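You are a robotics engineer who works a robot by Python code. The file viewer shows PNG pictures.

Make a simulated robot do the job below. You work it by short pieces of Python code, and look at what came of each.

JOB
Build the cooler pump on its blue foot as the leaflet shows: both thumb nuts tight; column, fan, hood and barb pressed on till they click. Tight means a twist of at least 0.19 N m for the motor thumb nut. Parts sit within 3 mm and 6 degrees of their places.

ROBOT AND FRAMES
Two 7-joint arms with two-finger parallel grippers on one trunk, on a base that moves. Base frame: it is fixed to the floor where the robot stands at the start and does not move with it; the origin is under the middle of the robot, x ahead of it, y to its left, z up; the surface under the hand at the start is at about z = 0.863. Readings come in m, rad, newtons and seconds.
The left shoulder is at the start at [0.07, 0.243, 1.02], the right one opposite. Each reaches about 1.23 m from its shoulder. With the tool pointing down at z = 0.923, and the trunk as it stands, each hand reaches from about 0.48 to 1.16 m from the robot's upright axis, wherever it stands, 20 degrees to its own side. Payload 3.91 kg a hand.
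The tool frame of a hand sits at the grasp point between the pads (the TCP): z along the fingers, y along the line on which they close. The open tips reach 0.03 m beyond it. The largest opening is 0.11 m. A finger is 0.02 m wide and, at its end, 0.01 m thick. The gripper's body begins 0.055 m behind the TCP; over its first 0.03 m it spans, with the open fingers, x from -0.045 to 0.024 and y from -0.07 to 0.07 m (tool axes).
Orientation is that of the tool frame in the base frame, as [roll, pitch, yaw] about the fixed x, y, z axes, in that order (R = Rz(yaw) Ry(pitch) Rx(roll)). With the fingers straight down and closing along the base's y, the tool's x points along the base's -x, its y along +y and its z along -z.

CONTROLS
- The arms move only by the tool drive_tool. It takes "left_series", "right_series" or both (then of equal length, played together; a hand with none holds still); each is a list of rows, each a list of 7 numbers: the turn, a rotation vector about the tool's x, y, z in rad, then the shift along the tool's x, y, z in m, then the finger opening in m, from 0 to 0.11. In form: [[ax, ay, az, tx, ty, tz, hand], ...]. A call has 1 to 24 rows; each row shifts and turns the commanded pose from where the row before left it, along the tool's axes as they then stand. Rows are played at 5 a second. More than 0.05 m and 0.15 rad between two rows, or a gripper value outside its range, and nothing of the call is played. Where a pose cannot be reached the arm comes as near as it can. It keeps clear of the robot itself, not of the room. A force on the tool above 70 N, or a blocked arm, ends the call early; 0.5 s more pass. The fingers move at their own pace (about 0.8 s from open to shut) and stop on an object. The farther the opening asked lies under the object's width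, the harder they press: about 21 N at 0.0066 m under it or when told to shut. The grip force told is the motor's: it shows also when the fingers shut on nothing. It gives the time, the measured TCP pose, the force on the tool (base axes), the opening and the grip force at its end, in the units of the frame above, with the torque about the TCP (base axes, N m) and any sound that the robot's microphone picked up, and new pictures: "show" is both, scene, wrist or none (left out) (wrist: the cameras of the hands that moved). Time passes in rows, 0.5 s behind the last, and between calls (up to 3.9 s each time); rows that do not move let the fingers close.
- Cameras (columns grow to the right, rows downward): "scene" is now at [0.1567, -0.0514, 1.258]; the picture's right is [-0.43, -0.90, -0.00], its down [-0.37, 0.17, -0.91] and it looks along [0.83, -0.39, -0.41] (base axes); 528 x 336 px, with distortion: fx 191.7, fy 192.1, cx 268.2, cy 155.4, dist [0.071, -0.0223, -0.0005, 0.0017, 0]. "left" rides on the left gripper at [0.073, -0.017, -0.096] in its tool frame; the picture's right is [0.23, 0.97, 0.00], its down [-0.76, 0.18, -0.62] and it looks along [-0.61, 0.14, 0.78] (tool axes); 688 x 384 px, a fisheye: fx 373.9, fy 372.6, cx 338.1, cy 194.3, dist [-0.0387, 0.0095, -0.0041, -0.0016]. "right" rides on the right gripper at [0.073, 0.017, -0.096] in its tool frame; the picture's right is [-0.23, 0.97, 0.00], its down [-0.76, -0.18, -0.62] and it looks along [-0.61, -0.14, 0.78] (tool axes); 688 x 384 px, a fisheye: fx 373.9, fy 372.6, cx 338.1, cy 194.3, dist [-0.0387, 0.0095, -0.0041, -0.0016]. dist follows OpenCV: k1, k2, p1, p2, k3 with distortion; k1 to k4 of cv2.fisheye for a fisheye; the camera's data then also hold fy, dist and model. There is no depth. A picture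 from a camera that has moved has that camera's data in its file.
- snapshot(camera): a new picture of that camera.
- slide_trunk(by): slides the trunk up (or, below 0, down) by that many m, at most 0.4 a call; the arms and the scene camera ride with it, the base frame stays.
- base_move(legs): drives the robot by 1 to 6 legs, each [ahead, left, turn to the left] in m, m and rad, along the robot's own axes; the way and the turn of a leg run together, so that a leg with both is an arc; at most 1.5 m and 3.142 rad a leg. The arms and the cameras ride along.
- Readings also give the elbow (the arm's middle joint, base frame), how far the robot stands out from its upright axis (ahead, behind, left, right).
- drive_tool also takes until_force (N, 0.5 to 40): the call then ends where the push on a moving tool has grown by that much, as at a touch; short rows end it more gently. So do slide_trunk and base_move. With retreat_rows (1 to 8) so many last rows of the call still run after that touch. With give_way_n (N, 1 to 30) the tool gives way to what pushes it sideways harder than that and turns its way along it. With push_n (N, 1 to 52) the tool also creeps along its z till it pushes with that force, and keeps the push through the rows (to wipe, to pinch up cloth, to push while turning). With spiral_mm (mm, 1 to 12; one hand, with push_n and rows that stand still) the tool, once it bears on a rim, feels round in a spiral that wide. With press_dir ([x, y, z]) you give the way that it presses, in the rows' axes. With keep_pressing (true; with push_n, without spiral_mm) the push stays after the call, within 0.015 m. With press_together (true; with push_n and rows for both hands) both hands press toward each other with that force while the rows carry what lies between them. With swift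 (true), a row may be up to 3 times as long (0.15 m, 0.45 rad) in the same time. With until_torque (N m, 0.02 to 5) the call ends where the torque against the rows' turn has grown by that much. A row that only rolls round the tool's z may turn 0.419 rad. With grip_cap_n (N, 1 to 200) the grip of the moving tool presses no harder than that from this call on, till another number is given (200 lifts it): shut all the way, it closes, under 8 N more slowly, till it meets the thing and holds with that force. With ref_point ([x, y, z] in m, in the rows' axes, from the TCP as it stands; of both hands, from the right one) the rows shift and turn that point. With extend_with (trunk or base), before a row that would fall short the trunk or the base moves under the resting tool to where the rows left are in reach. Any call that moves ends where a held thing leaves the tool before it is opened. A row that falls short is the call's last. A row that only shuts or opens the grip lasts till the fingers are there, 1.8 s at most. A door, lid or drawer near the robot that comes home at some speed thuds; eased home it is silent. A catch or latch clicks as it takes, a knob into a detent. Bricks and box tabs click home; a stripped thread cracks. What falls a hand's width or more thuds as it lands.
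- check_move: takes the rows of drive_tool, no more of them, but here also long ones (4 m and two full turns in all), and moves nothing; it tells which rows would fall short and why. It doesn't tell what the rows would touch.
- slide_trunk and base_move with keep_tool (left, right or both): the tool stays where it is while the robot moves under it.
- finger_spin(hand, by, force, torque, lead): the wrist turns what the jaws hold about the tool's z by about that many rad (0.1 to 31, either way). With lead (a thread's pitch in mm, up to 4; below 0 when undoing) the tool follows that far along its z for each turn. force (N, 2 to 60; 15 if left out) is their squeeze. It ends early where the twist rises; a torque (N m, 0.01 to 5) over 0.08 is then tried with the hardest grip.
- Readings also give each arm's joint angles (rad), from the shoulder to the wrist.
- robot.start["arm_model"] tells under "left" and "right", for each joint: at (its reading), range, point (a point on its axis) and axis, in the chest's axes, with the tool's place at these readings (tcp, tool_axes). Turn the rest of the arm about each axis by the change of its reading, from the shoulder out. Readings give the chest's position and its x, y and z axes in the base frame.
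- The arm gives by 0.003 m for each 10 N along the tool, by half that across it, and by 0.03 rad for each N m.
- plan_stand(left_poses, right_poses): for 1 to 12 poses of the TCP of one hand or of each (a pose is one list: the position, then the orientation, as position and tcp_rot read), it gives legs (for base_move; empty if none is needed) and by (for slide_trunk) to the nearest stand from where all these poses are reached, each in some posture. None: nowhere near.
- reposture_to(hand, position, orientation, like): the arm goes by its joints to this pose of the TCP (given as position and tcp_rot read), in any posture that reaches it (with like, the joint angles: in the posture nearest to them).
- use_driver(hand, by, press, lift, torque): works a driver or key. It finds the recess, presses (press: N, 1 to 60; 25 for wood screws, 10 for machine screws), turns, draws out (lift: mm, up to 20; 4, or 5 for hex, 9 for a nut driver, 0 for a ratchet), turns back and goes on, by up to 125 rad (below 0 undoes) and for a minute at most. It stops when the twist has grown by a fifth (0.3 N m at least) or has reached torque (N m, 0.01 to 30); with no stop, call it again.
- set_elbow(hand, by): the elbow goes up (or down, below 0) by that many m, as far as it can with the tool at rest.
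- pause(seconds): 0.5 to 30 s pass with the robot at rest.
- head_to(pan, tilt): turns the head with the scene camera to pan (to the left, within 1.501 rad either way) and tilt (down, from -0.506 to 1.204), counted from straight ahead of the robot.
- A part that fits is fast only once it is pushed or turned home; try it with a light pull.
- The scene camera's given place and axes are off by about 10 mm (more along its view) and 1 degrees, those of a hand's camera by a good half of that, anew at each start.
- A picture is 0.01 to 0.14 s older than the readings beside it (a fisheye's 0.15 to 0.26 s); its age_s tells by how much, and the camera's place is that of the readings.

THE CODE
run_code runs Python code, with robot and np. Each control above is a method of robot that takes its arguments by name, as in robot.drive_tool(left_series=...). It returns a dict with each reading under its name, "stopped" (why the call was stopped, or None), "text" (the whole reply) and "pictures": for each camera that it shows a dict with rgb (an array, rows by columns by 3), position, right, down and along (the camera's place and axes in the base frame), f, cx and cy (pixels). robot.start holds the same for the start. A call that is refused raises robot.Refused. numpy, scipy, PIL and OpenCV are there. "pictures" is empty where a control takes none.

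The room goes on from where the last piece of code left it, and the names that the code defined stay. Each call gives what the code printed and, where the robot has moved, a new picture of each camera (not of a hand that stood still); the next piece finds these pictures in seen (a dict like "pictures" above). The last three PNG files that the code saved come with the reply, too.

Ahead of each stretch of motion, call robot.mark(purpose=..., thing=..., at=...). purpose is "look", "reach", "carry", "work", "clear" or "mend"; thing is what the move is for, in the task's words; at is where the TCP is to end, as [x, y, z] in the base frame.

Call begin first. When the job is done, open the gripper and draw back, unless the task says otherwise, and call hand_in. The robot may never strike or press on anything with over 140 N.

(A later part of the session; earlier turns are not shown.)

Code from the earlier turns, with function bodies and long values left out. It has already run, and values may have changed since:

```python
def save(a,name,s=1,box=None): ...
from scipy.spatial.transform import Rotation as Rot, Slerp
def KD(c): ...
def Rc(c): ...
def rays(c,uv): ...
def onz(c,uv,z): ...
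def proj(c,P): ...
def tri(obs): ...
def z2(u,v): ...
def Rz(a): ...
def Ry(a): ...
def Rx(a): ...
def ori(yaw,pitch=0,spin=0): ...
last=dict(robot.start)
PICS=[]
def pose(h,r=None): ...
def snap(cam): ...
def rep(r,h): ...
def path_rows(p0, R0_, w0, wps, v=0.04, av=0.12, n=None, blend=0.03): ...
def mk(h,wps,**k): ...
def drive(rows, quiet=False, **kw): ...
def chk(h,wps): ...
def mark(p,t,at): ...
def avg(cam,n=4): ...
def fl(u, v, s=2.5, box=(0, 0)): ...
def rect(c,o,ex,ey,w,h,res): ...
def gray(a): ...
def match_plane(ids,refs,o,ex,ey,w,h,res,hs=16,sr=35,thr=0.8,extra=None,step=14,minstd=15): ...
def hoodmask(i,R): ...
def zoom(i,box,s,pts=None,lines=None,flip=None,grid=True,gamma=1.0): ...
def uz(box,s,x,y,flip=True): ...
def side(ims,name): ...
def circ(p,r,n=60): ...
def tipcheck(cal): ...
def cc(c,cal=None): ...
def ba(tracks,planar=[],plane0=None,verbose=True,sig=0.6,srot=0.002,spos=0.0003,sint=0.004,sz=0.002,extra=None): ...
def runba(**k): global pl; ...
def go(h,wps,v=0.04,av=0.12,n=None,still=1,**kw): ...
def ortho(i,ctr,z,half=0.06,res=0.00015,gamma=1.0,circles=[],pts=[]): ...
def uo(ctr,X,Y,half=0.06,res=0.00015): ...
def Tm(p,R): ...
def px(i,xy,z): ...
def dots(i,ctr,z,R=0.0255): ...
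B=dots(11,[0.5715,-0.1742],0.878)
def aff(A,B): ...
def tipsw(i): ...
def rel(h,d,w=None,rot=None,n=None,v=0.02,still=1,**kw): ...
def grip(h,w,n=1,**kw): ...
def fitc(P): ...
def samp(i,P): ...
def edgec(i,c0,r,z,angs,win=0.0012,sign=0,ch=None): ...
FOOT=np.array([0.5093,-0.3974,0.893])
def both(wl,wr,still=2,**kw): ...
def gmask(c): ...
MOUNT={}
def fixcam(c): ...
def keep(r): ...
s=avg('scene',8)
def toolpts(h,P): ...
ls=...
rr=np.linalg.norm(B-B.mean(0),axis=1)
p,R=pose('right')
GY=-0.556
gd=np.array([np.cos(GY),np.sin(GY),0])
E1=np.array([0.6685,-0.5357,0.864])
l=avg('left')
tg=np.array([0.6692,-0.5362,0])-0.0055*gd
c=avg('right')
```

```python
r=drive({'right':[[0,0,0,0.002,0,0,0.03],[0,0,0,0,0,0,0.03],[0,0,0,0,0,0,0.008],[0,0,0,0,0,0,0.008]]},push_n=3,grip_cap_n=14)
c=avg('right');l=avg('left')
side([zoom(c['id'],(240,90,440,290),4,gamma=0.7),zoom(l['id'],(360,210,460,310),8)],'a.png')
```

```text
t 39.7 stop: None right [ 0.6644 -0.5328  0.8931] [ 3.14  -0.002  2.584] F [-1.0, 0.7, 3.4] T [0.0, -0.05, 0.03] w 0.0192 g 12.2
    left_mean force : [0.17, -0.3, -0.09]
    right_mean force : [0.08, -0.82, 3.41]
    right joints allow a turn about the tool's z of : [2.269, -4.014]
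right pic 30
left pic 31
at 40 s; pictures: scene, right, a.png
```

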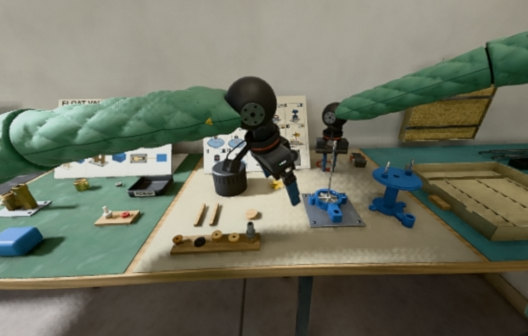

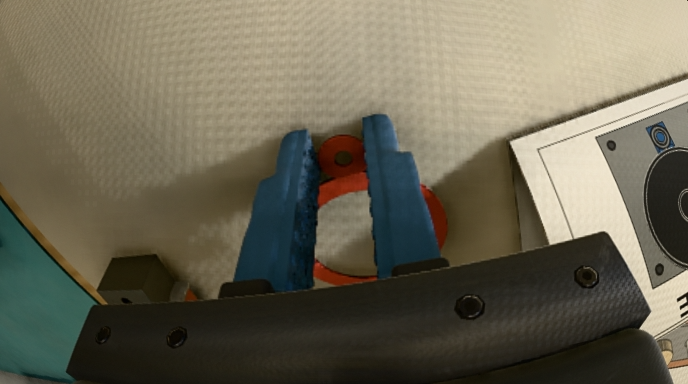

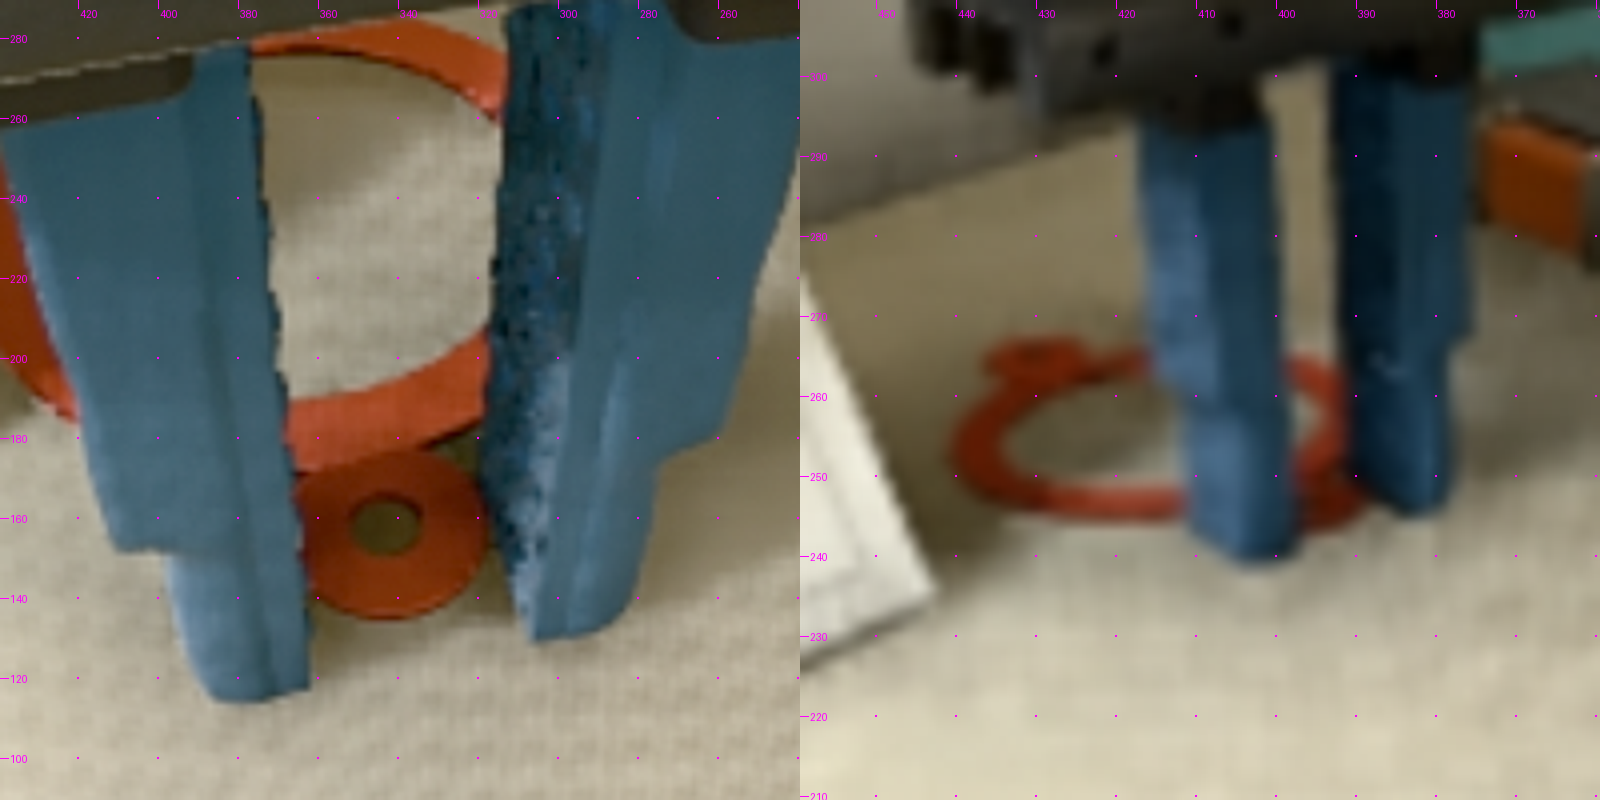

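```python
mark('carry','gasket',[0.53,-0.35,0.924])
r=rel('right',[0,0,0.03],v=0.012,still=2)
c=avg('right');l=avg('left')
side([zoom(c['id'],(240,90,440,290),4,gamma=0.7),zoom(l['id'],(360,210,460,310),8)],'a.png')
```

```text
t 41.3 stop: None right [ 0.665  -0.5341  0.9222] [-3.141 -0.001  2.582] F [-0.3, 0.5, 0.2] T [-0.03, 0.03, 0.0] w 0.0192 g 11.7
    left_mean force : [0.22, -0.28, -0.2]
    right_mean force : [0.14, 0.31, -0.09]
    right joints allow a turn about the tool's z of : [2.269, -4.014]
right pic 32
left pic 33
at 41 s; pictures: scene, right, a.png
```

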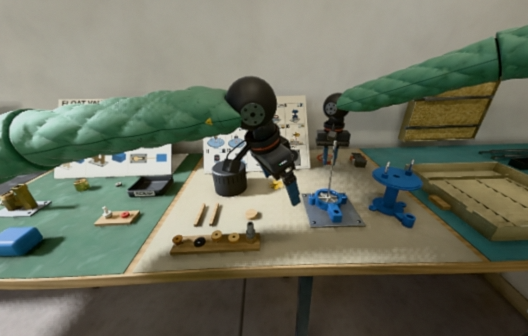

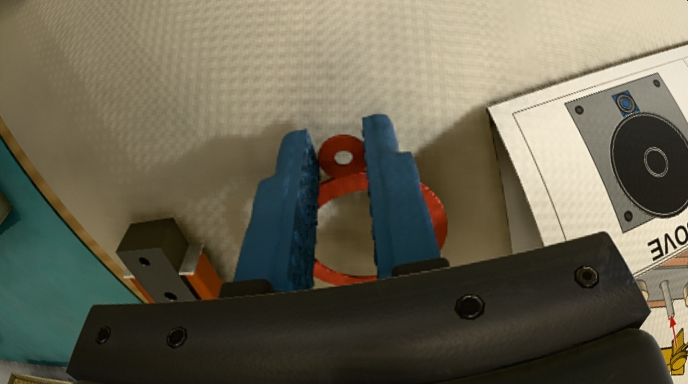

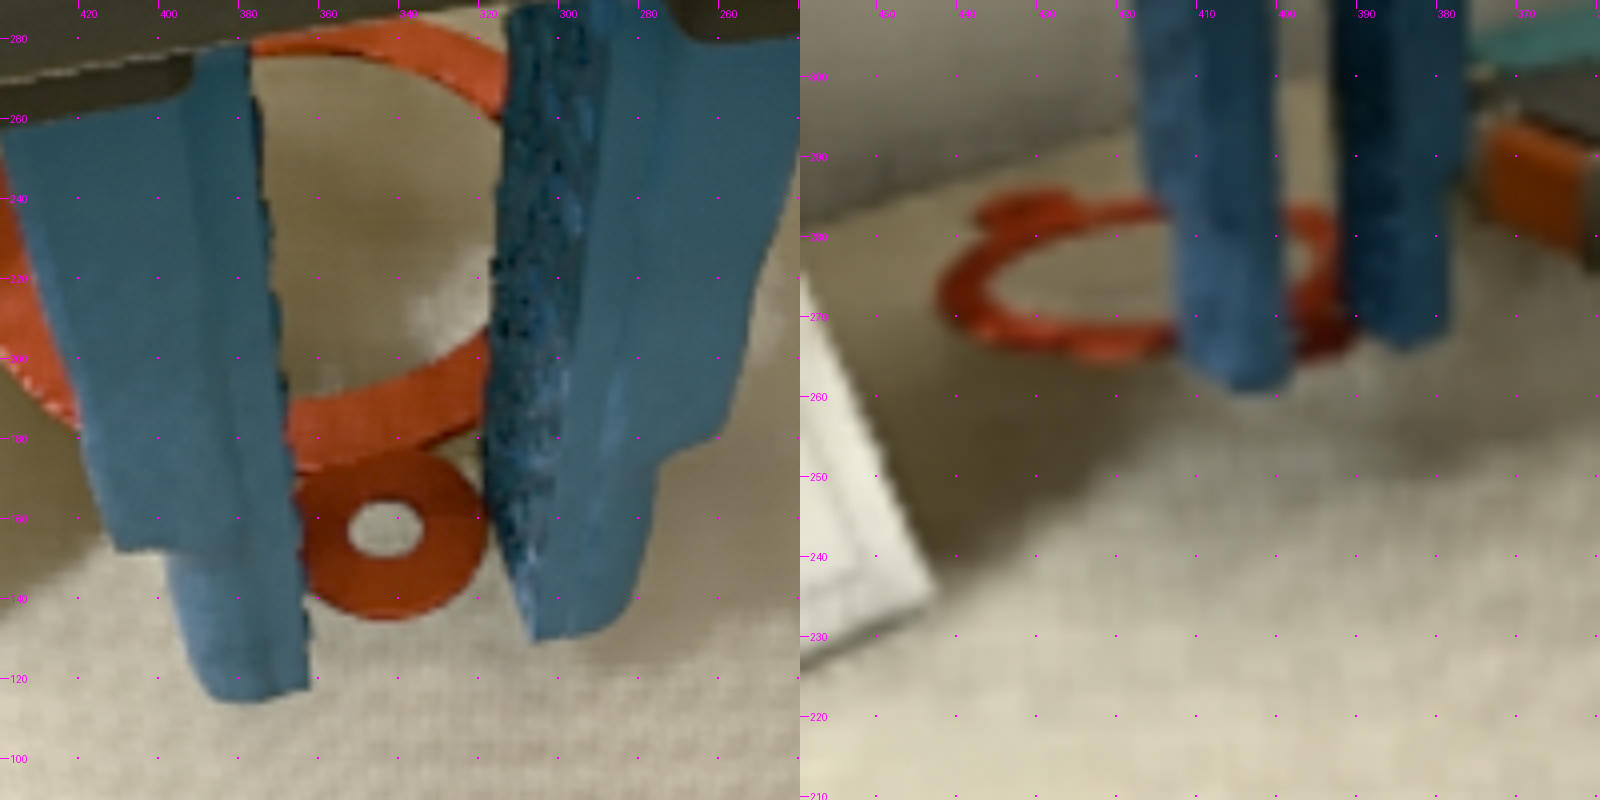

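```python
c=PICS[32];zg=c['tp'][2]-0.029
e=onz(cc(32),uz((240,90,440,290),4,385,527),zg);print(e)
f=edgec(32,e+0.046*gd,0.0295,zg,[(-75,-20),(130,190)],0.0025)
f2=edgec(32,e+0.046*gd,0.0378,zg,[(30,90),(-60,-45)],0.0025)
ortho(32,e+0.03*gd,zg,0.06,0.00012,circles=[f,f2,(e[0],e[1],0.0038),(e[0],e[1],0.0099)]).save('a.png')
print(np.arctan2(*(f[:2]-e[:2])[::-1]),np.arctan2(*(f2[:2]-e[:2])[::-1]),(e-c['tp'])@c['tR'])
B=(220,120,380,280)
pinL=tri([(cc(28),uz(B,5,1035-812,507)),(cc(24),px(24,uo(FOOT,89,232,0.055,0.00014),0.893)),(cc(22),px(22,uo(FOOT,89,222,0.055,0.00014),0.893))])
pinR=tri([(cc(28),uz(B,5,1360-812,297)),(cc(24),px(24,uo(FOOT,719,501,0.055,0.00014),0.893)),(cc(22),px(22,uo(FOOT,717,492,0.055,0.00014),0.893))])
print(pinL,pinR,np.linalg.norm(pinL[0]-pinR[0]),np.arctan2(*(pinR[0]-pinL[0])[1::-1]))
wl=[([0.44,-0.20,0.99],ori(-1.13,np.radians(20),-0.23),0.11)];chk('left',wl)
```

```text
[ 0.6703 -0.5377  0.8932]
circle [ 0.7093 -0.5612  0.0282] n 31 of 39 sd 0.16
circle [ 0.7101 -0.5601  0.0372] n 23 of 25 sd 0.2
-0.542235175715895 -0.5117032206616283 [-0.0065 -0.0002  0.029 ]
(array([ 0.5282, -0.356 ,  0.9039]), [array([0.6, 0.3]), array([0.2, 0.8]), array([-0.4, -1.4])]) (array([ 0.4916, -0.44  ,  0.9047]), [array([1.1, 0.4]), array([0.2, 0.2]), array([-0.5, -1.6])]) 0.09162775888310416 -1.9810224189968568
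every row is in reach
at 41 s; pictures: scene, a.png
```

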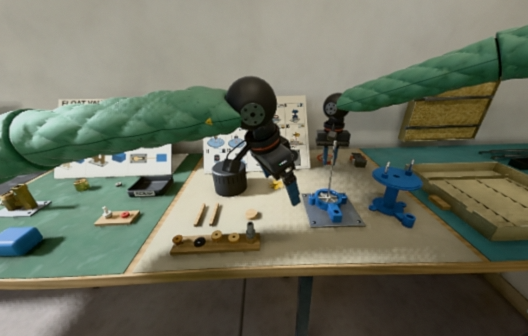

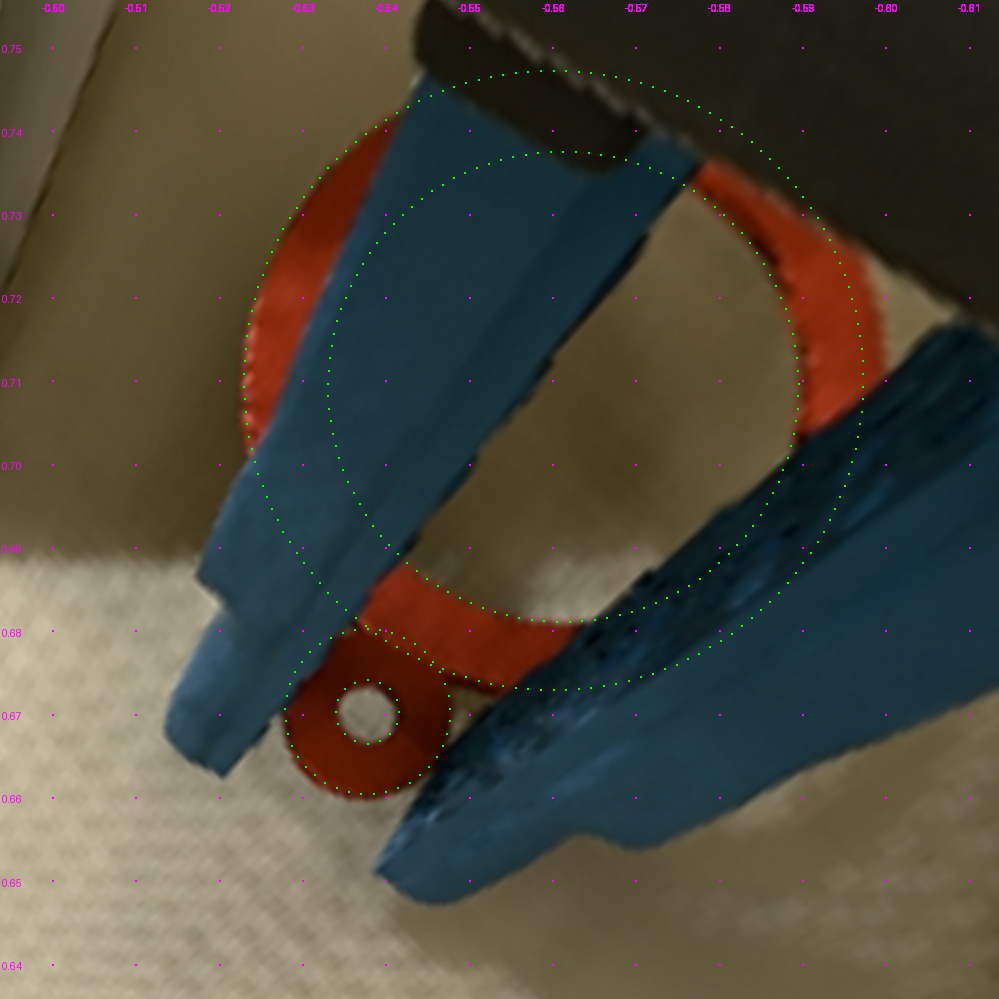

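```python
PY=-1.981;pd=np.array([np.cos(PY),np.sin(PY),0]);FOOT=np.array([0.5097,-0.3978,0.893])
t=FOOT-0.0625*pd
p,R=pose('right')
wr=[(p+[-0.005,0,0.05],),([0.62,-0.47,1.09],ori(-1.0)),([0.575,-0.385,1.125],ori(-1.55)),([t[0],t[1],1.12],ori(PY-0.012))]
r=both(wl,wr)
print(last['right_elbow'],last['right_joint angles'])
c=avg('right');l=avg('left')
chk('right',[([t[0],t[1],0.94],),([t[0]-0.004,t[1]-0.009,0.924],)])
```

```text
t 44.7 stop: None left [ 0.4406 -0.1995  0.9887] [3.057 0.338 1.769] F [0.3, -0.4, 0.2] T [0.02, -0.01, -0.02] w 0.1074 g 0.0
    left_mean force : [-0.2, -0.45, 0.04]
    right_mean force : [-0.11, 0.47, 0.22]
    left joints allow a turn about the tool's z of : [0.524, -5.411]
    right joints allow a turn about the tool's z of : [0.524, -5.934]
t 44.7 stop: None right [ 0.5327 -0.3404  1.1203] [3.138 0.002 1.152] F [-0.1, 0.3, -1.0] T [0.03, 0.02, 0.02] w 0.0192 g 12.1
    left_mean force : [-0.2, -0.45, 0.04]
    right_mean force : [-0.11, 0.47, 0.22]
    left joints allow a turn about the tool's z of : [0.524, -5.411]
    right joints allow a turn about the tool's z of : [0.524, -5.934]
[0.1206, -0.6149, 1.4107] [-0.037, 2.354, 0.337, 2.178, 2.354, -1.326, 2.655]
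right pic 34
left pic 35
every row is in reach
at 45 s; pictures: scene, right, left
```

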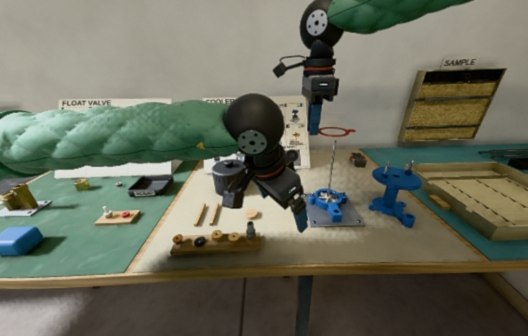

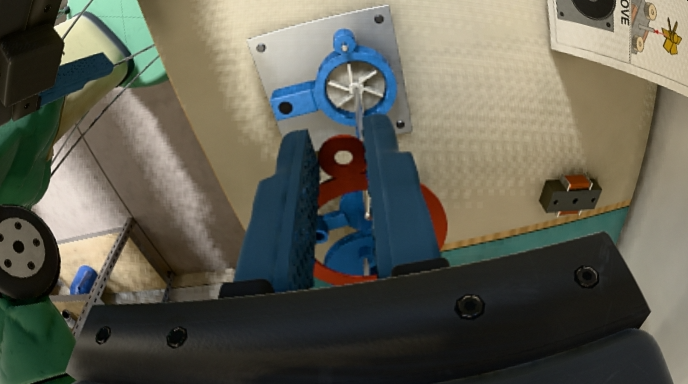

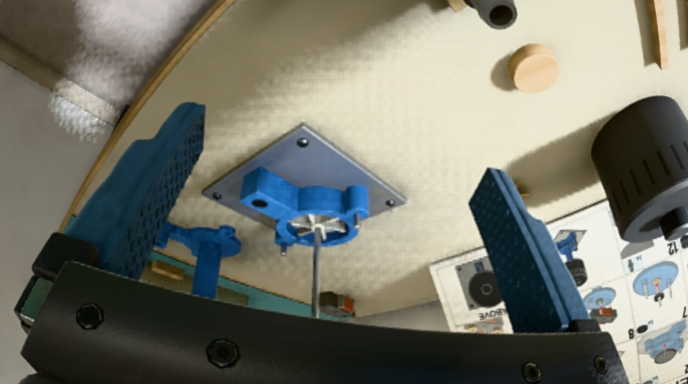

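```python
EAR=np.array([-0.0065,-0.0002,0.029]);PL=pinL[0];PR=pinR[0]
Rg=ori(PY-0.012,np.radians(1.0));t2=np.array([PL[0],PL[1],0.910])-Rg@EAR
r=go('right',[([t[0],t[1],0.965],Rg),(t2-0.002*pd,)],v=0.03,still=2)
c=avg('right');l=avg('left');s=avg('scene')
side([zoom(c['id'],(260,90,420,290),4,gamma=0.7),zoom(l['id'],(250,170,410,300),6)],'a.png')
zoom(s['id'],(280,110,380,230),8,gamma=0.7).save('b.png')
```

```text
t 47.4 stop: None right [ 0.5328 -0.345   0.9382] [-3.138  0.013  1.147] F [0.2, 0.1, 0.1] T [-0.03, 0.05, 0.01] w 0.0192 g 12.1
    left_mean force : [0.09, -0.21, -0.09]
    right_mean force : [0.0, -0.08, -0.26]
    right joints allow a turn about the tool's z of : [0.349, -5.934]
right pic 36
left pic 37
scene pic 38
at 47 s; pictures: scene, right, a.png, b.png
```

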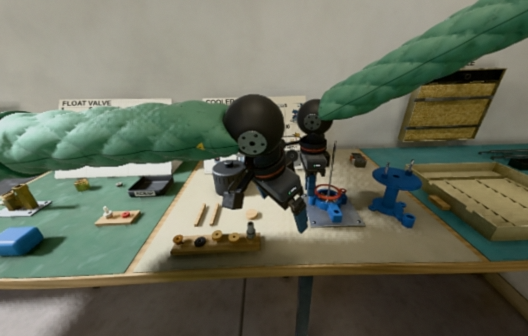

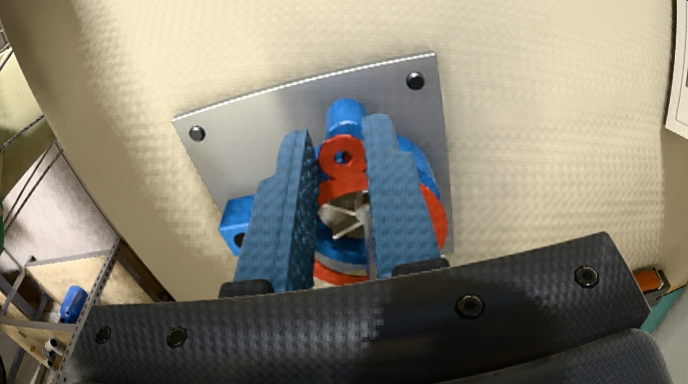

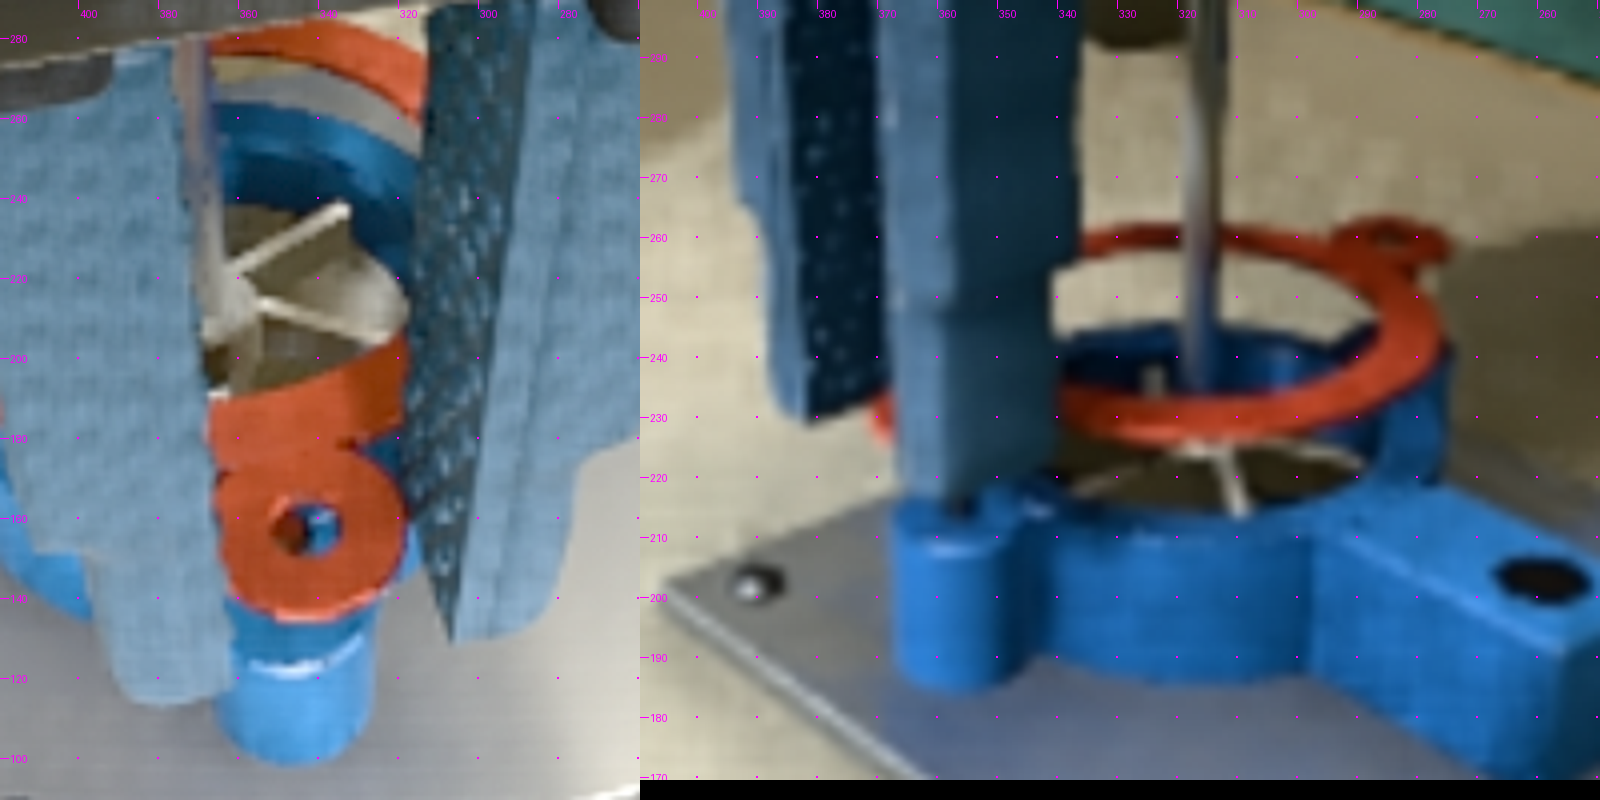

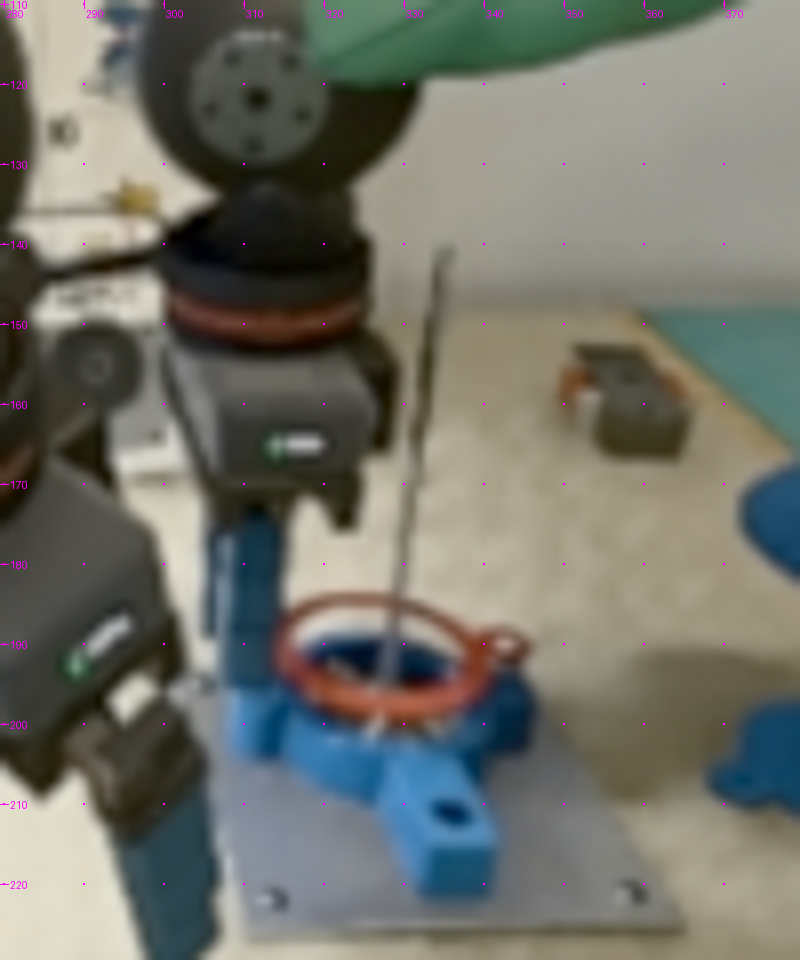

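```python
def ears(i):
    c=PICS[i];a=c['tp']+c['tR']@EAR;b=c['tp']+c['tR']@(EAR+0.092*np.array([-1,0.012,0]));return a,b
a,b=ears(36);print(a,b,a-PL,b-PR)
ls=[circ(PL,0.003,12),circ([*PL[:2],0.893],0.0097,40),circ([*PL[:2],0.8665],0.0097,40),circ(PR,0.003,12),circ([*PR[:2],0.893],0.0097,40)]
side([zoom(36,(300,90,390,200),8,gamma=0.7,lines=ls+[circ(a,0.0038,16)]),zoom(35,(265,225,310,275),10,gamma=0.7,lines=ls),zoom(37,(265,225,310,275),10,gamma=0.7,lines=ls+[circ(b,0.0099,30)])],'a.png')
```

```text
[ 0.5297 -0.3511  0.9093] [ 0.4929 -0.4355  0.9105] [0.0015 0.0048 0.0053] [0.0013 0.0045 0.0058]
at 47 s; pictures: a.png
```

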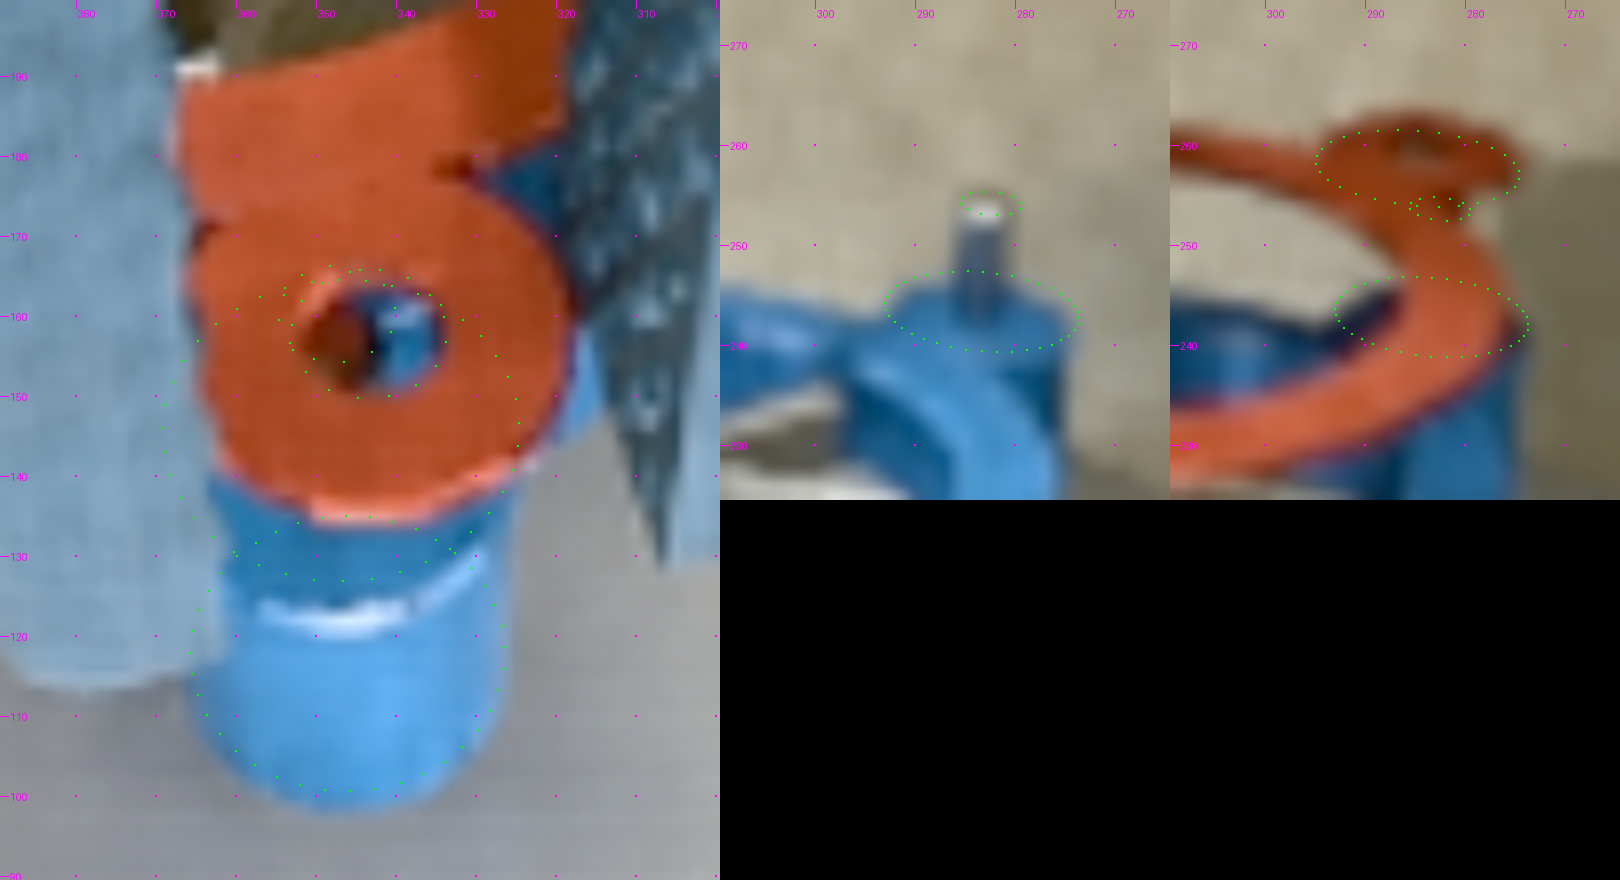

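```python
r=rel('right',[-0.0011,-0.0041,-0.003],v=0.004,still=2)
c=avg('right');l=avg('left')
a,b=ears(c['id']);print(a,b,a-PL,b-PR)
side([zoom(c['id'],(300,90,390,200),8,gamma=0.7,lines=ls+[circ(a,0.0038,16)]),zoom(l['id'],(260,215,320,275),12,gamma=0.7,lines=ls+[circ(b,0.0099,30)])],'a.png')
```

```text
t 48.5 stop: None right [ 0.5321 -0.3496  0.9354] [-3.138  0.013  1.147] F [-0.2, 0.9, 0.6] T [0.05, 0.03, -0.03] w 0.0192 g 11.8
    left_mean force : [-0.06, 0.08, -0.18]
    right_mean force : [-0.47, 0.34, 0.16]
    right joints allow a turn about the tool's z of : [0.349, -5.934]
right pic 39
left pic 40
[ 0.529  -0.3557  0.9065] [ 0.4922 -0.4401  0.9077] [0.0008 0.0002 0.0025] [ 0.0006 -0.0001  0.003 ]
at 49 s; pictures: scene, right, a.png
```

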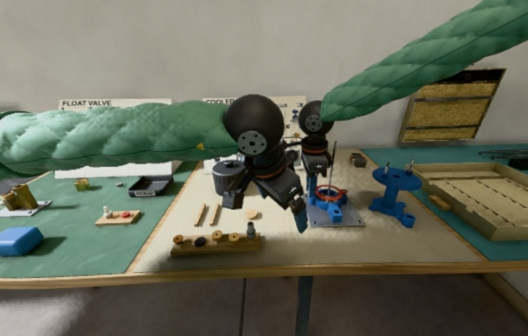

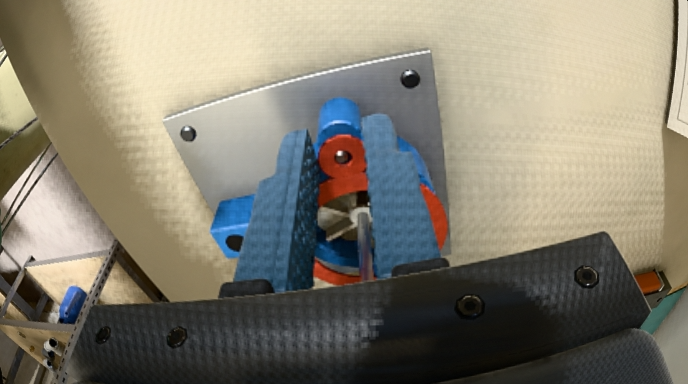

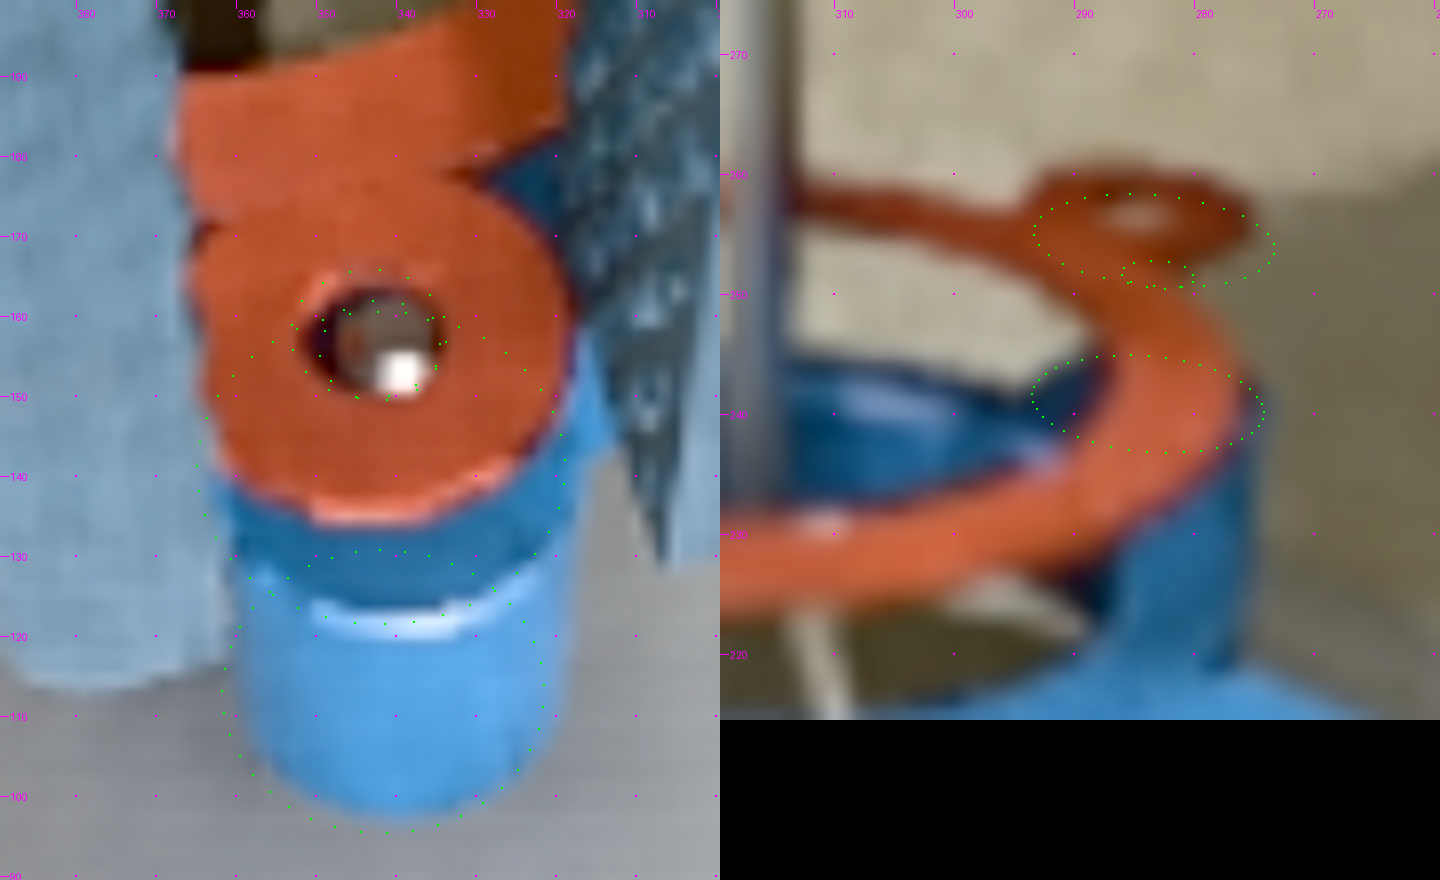

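```python
p,R=pose('right');d=np.array([-0.0009,-0.0003,0])
r=go('right',[(p+d+[0,0,-0.0003],),(p+d+[0,0,-0.0135],)],v=0.0018,still=0,until_force=2.5)
c=avg('right');l=avg('left')
a,b=ears(c['id']);print(a,b,a-PL,b-PR)
side([zoom(c['id'],(300,90,390,200),7,gamma=0.7),zoom(l['id'],(260,190,390,275),8,gamma=0.7)],'a.png')
```

```text
t 49.6 stop: stopped in row 3 (right hand): the force on the tool changed by as much as was asked; the commanded pose now lies on the row's line, as far along as the tool got right [ 0.5321 -0.3512  0.9347] [-3.138  0.013  1.147] F [-0.9, 0.9, 0.3] T [0.02, 0.03, 0.02] w 0.0192 g 12.3
    right joints allow a turn about the tool's z of : [0.349, -5.934]
    stopped in row 3 (right hand) : the force on the tool changed by as much as was asked; the commanded pose now lies on the row's line, as far along as the tool got
right pic 41
left pic 42
[ 0.529  -0.3573  0.9058] [ 0.4922 -0.4417  0.907 ] [ 0.0008 -0.0014  0.0018] [ 0.0006 -0.0017  0.0023]
at 50 s; pictures: scene, a.png
```

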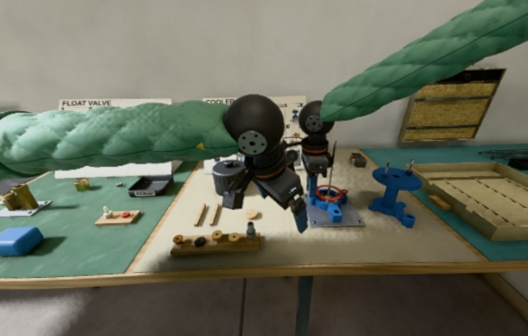

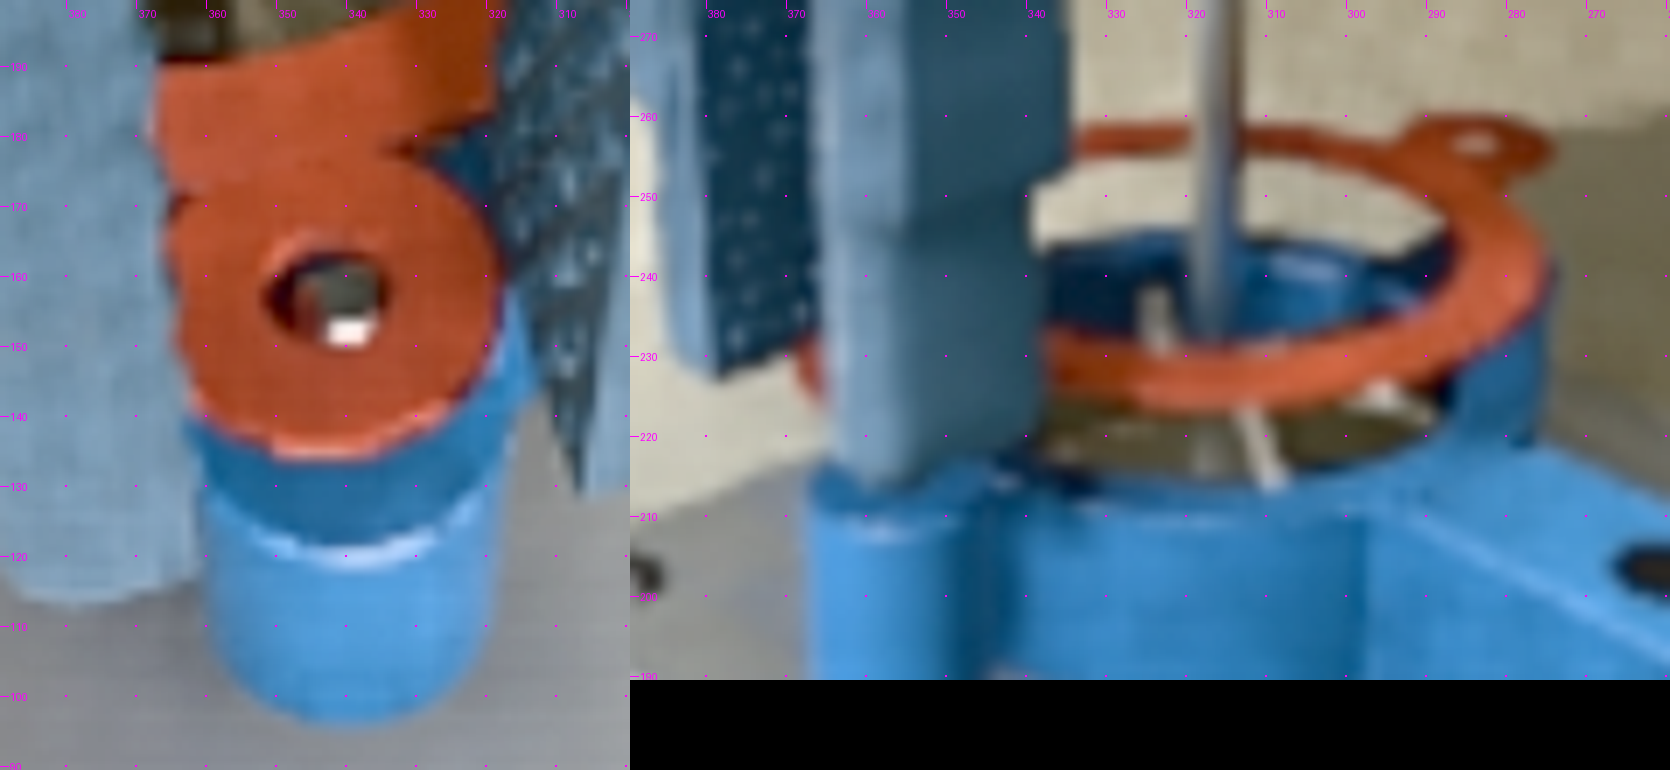

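```python
r=rel('right',[-0.0009,0.0008,0.0],n=1,still=2)
def gk():
    c=avg('right');l=avg('left')
    a,b=ears(c['id']);print(a,b,a-PL,b-PR)
    side([zoom(c['id'],(300,90,390,200),7,gamma=0.7),zoom(l['id'],(260,190,390,275),8,gamma=0.7)],'a.png')
gk()
```

```text
t 50.2 stop: None right [ 0.5293 -0.3503  0.9329] [-3.139  0.013  1.147] F [0.0, -0.7, 0.6] T [0.0, 0.02, -0.03] w 0.0192 g 12.5
    left_mean force : [-0.17, -0.21, 0.07]
    right_mean force : [-0.01, -0.46, -0.13]
    right joints allow a turn about the tool's z of : [0.349, -5.934]
right pic 43
left pic 44
[ 0.5262 -0.3565  0.904 ] [ 0.4894 -0.4408  0.9052] [-0.0019 -0.0005  0.    ] [-0.0022 -0.0008  0.0005]
at 50 s; pictures: scene, a.png
```

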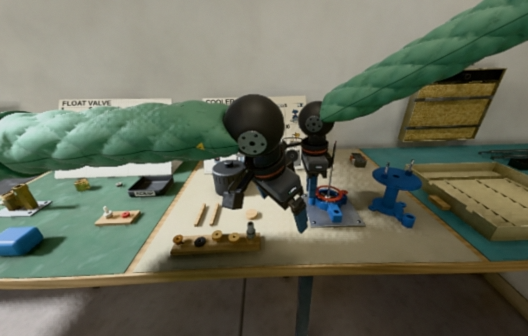

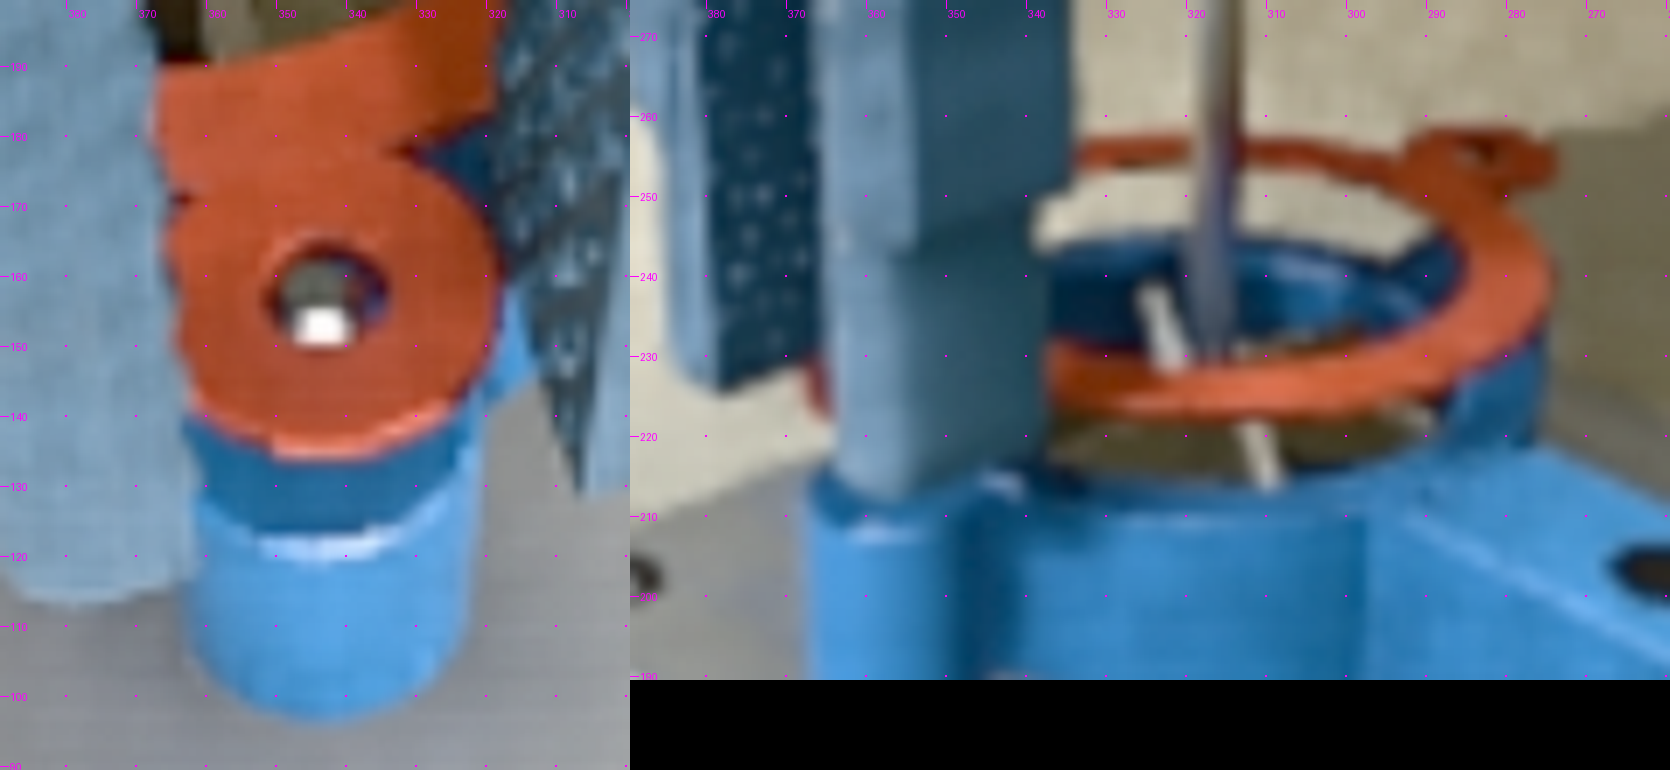

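```python
r=rel('right',[0,0,-0.0135],v=0.0018,still=0,until_force=3.5)
gk()
```

```text
t 52.6 stop: stopped in row 9 (right hand): the force on the tool changed by as much as was asked; the commanded pose now lies on the row's line, as far along as the tool got right [ 0.5316 -0.351   0.923 ] [-3.137  0.011  1.145] F [-0.1, 0.1, 0.1] T [0.02, 0.0, 0.01] w 0.0192 g 11.9
    right joints allow a turn about the tool's z of : [0.349, -5.934]
    stopped in row 9 (right hand) : the force on the tool changed by as much as was asked; the commanded pose now lies on the row's line, as far along as the tool got
right pic 45
left pic 46
[ 0.5285 -0.3571  0.8941] [ 0.4915 -0.4413  0.8951] [ 0.0003 -0.0011 -0.0099] [-0.0001 -0.0013 -0.0096]
at 53 s; pictures: scene, right, a.png
```

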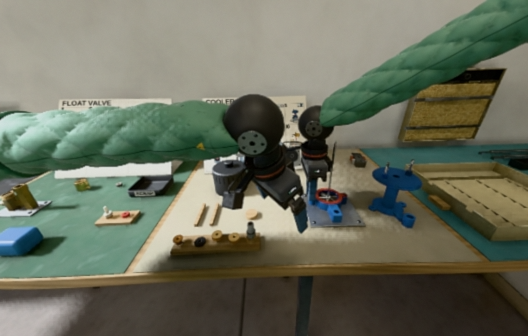

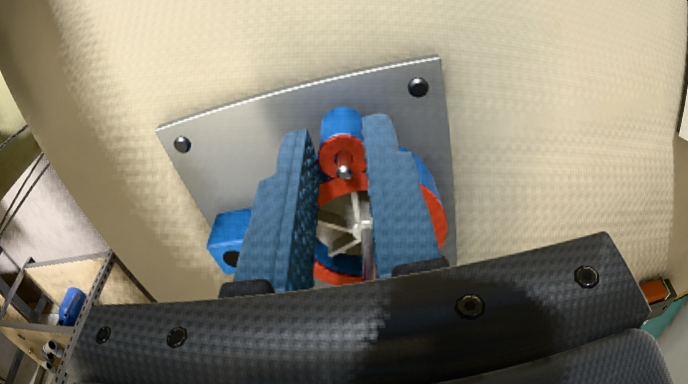

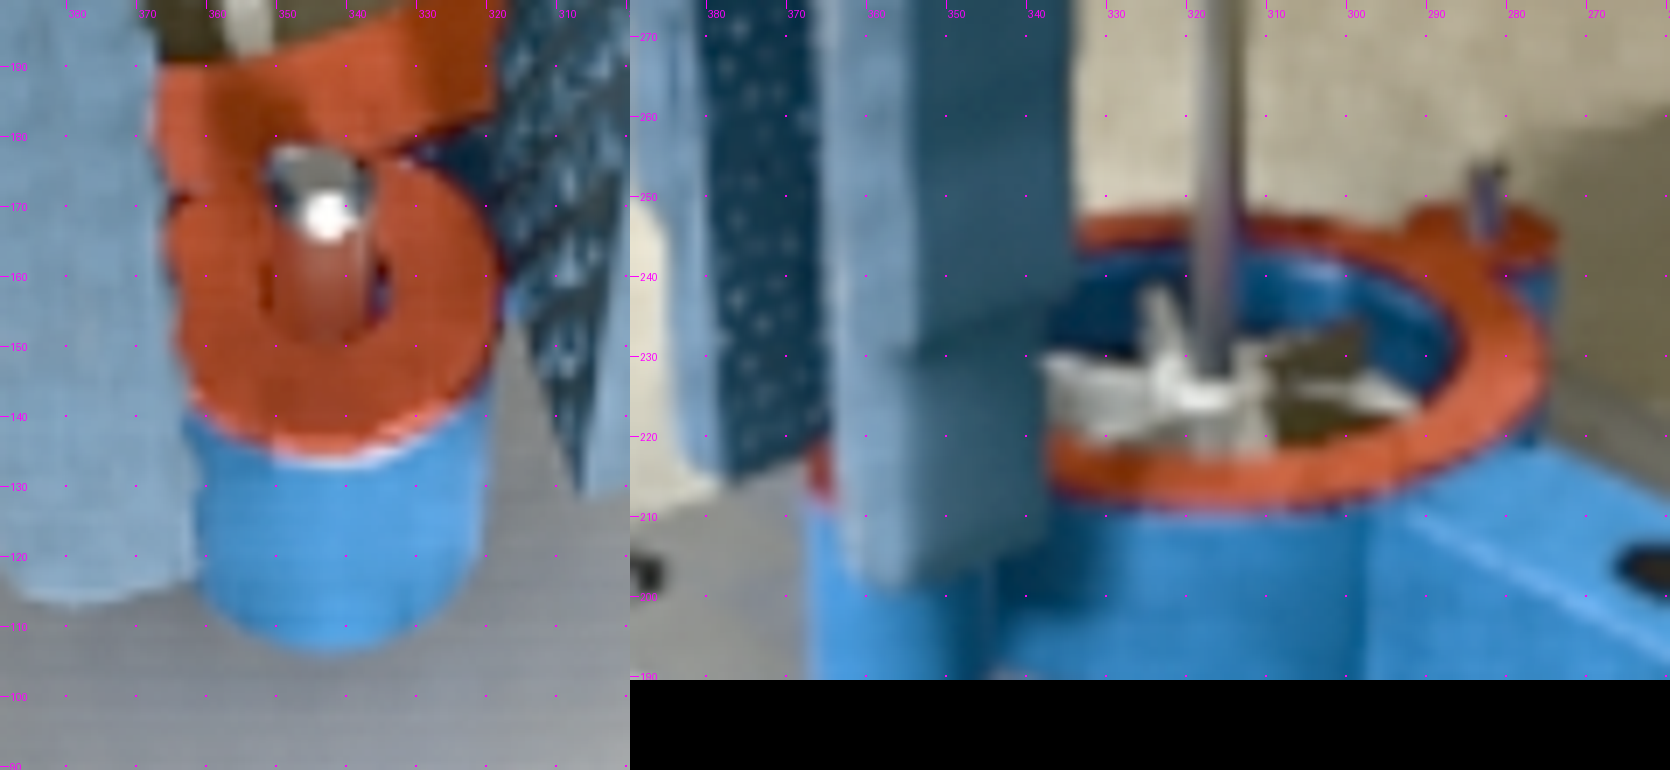

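```python
for c in PICS:
    if c['cam']!='scene' and not c.get('fused'):
        t,Q=MOUNT[c['cam']];c['tR']=Rot.from_matrix(np.array([c['tR'],c['R0']@Q.T])).mean().as_matrix()
        c['tp']=(c['tp']+c['pos0']-c['tR']@t)/2;c['position']=c['tp']+c['tR']@t;c['_R']=c['tR']@Q;c['right'],c['down'],c['along']=c['_R'].T;c['fused']=True
side([zoom(13,(0,90,200,290),4,gamma=0.6),zoom(24,(0,0,210,130),5,gamma=0.6)],'a.png')
side([zoom(22,(0,0,210,130),5,gamma=0.6),zoom(14,(0,120,170,290),4,gamma=0.6)],'b.png')
zoom(26,(355,150,435,235),11,gamma=0.6).save('c.png')
```

```text
at 53 s; pictures: a.png, b.png, c.png
```

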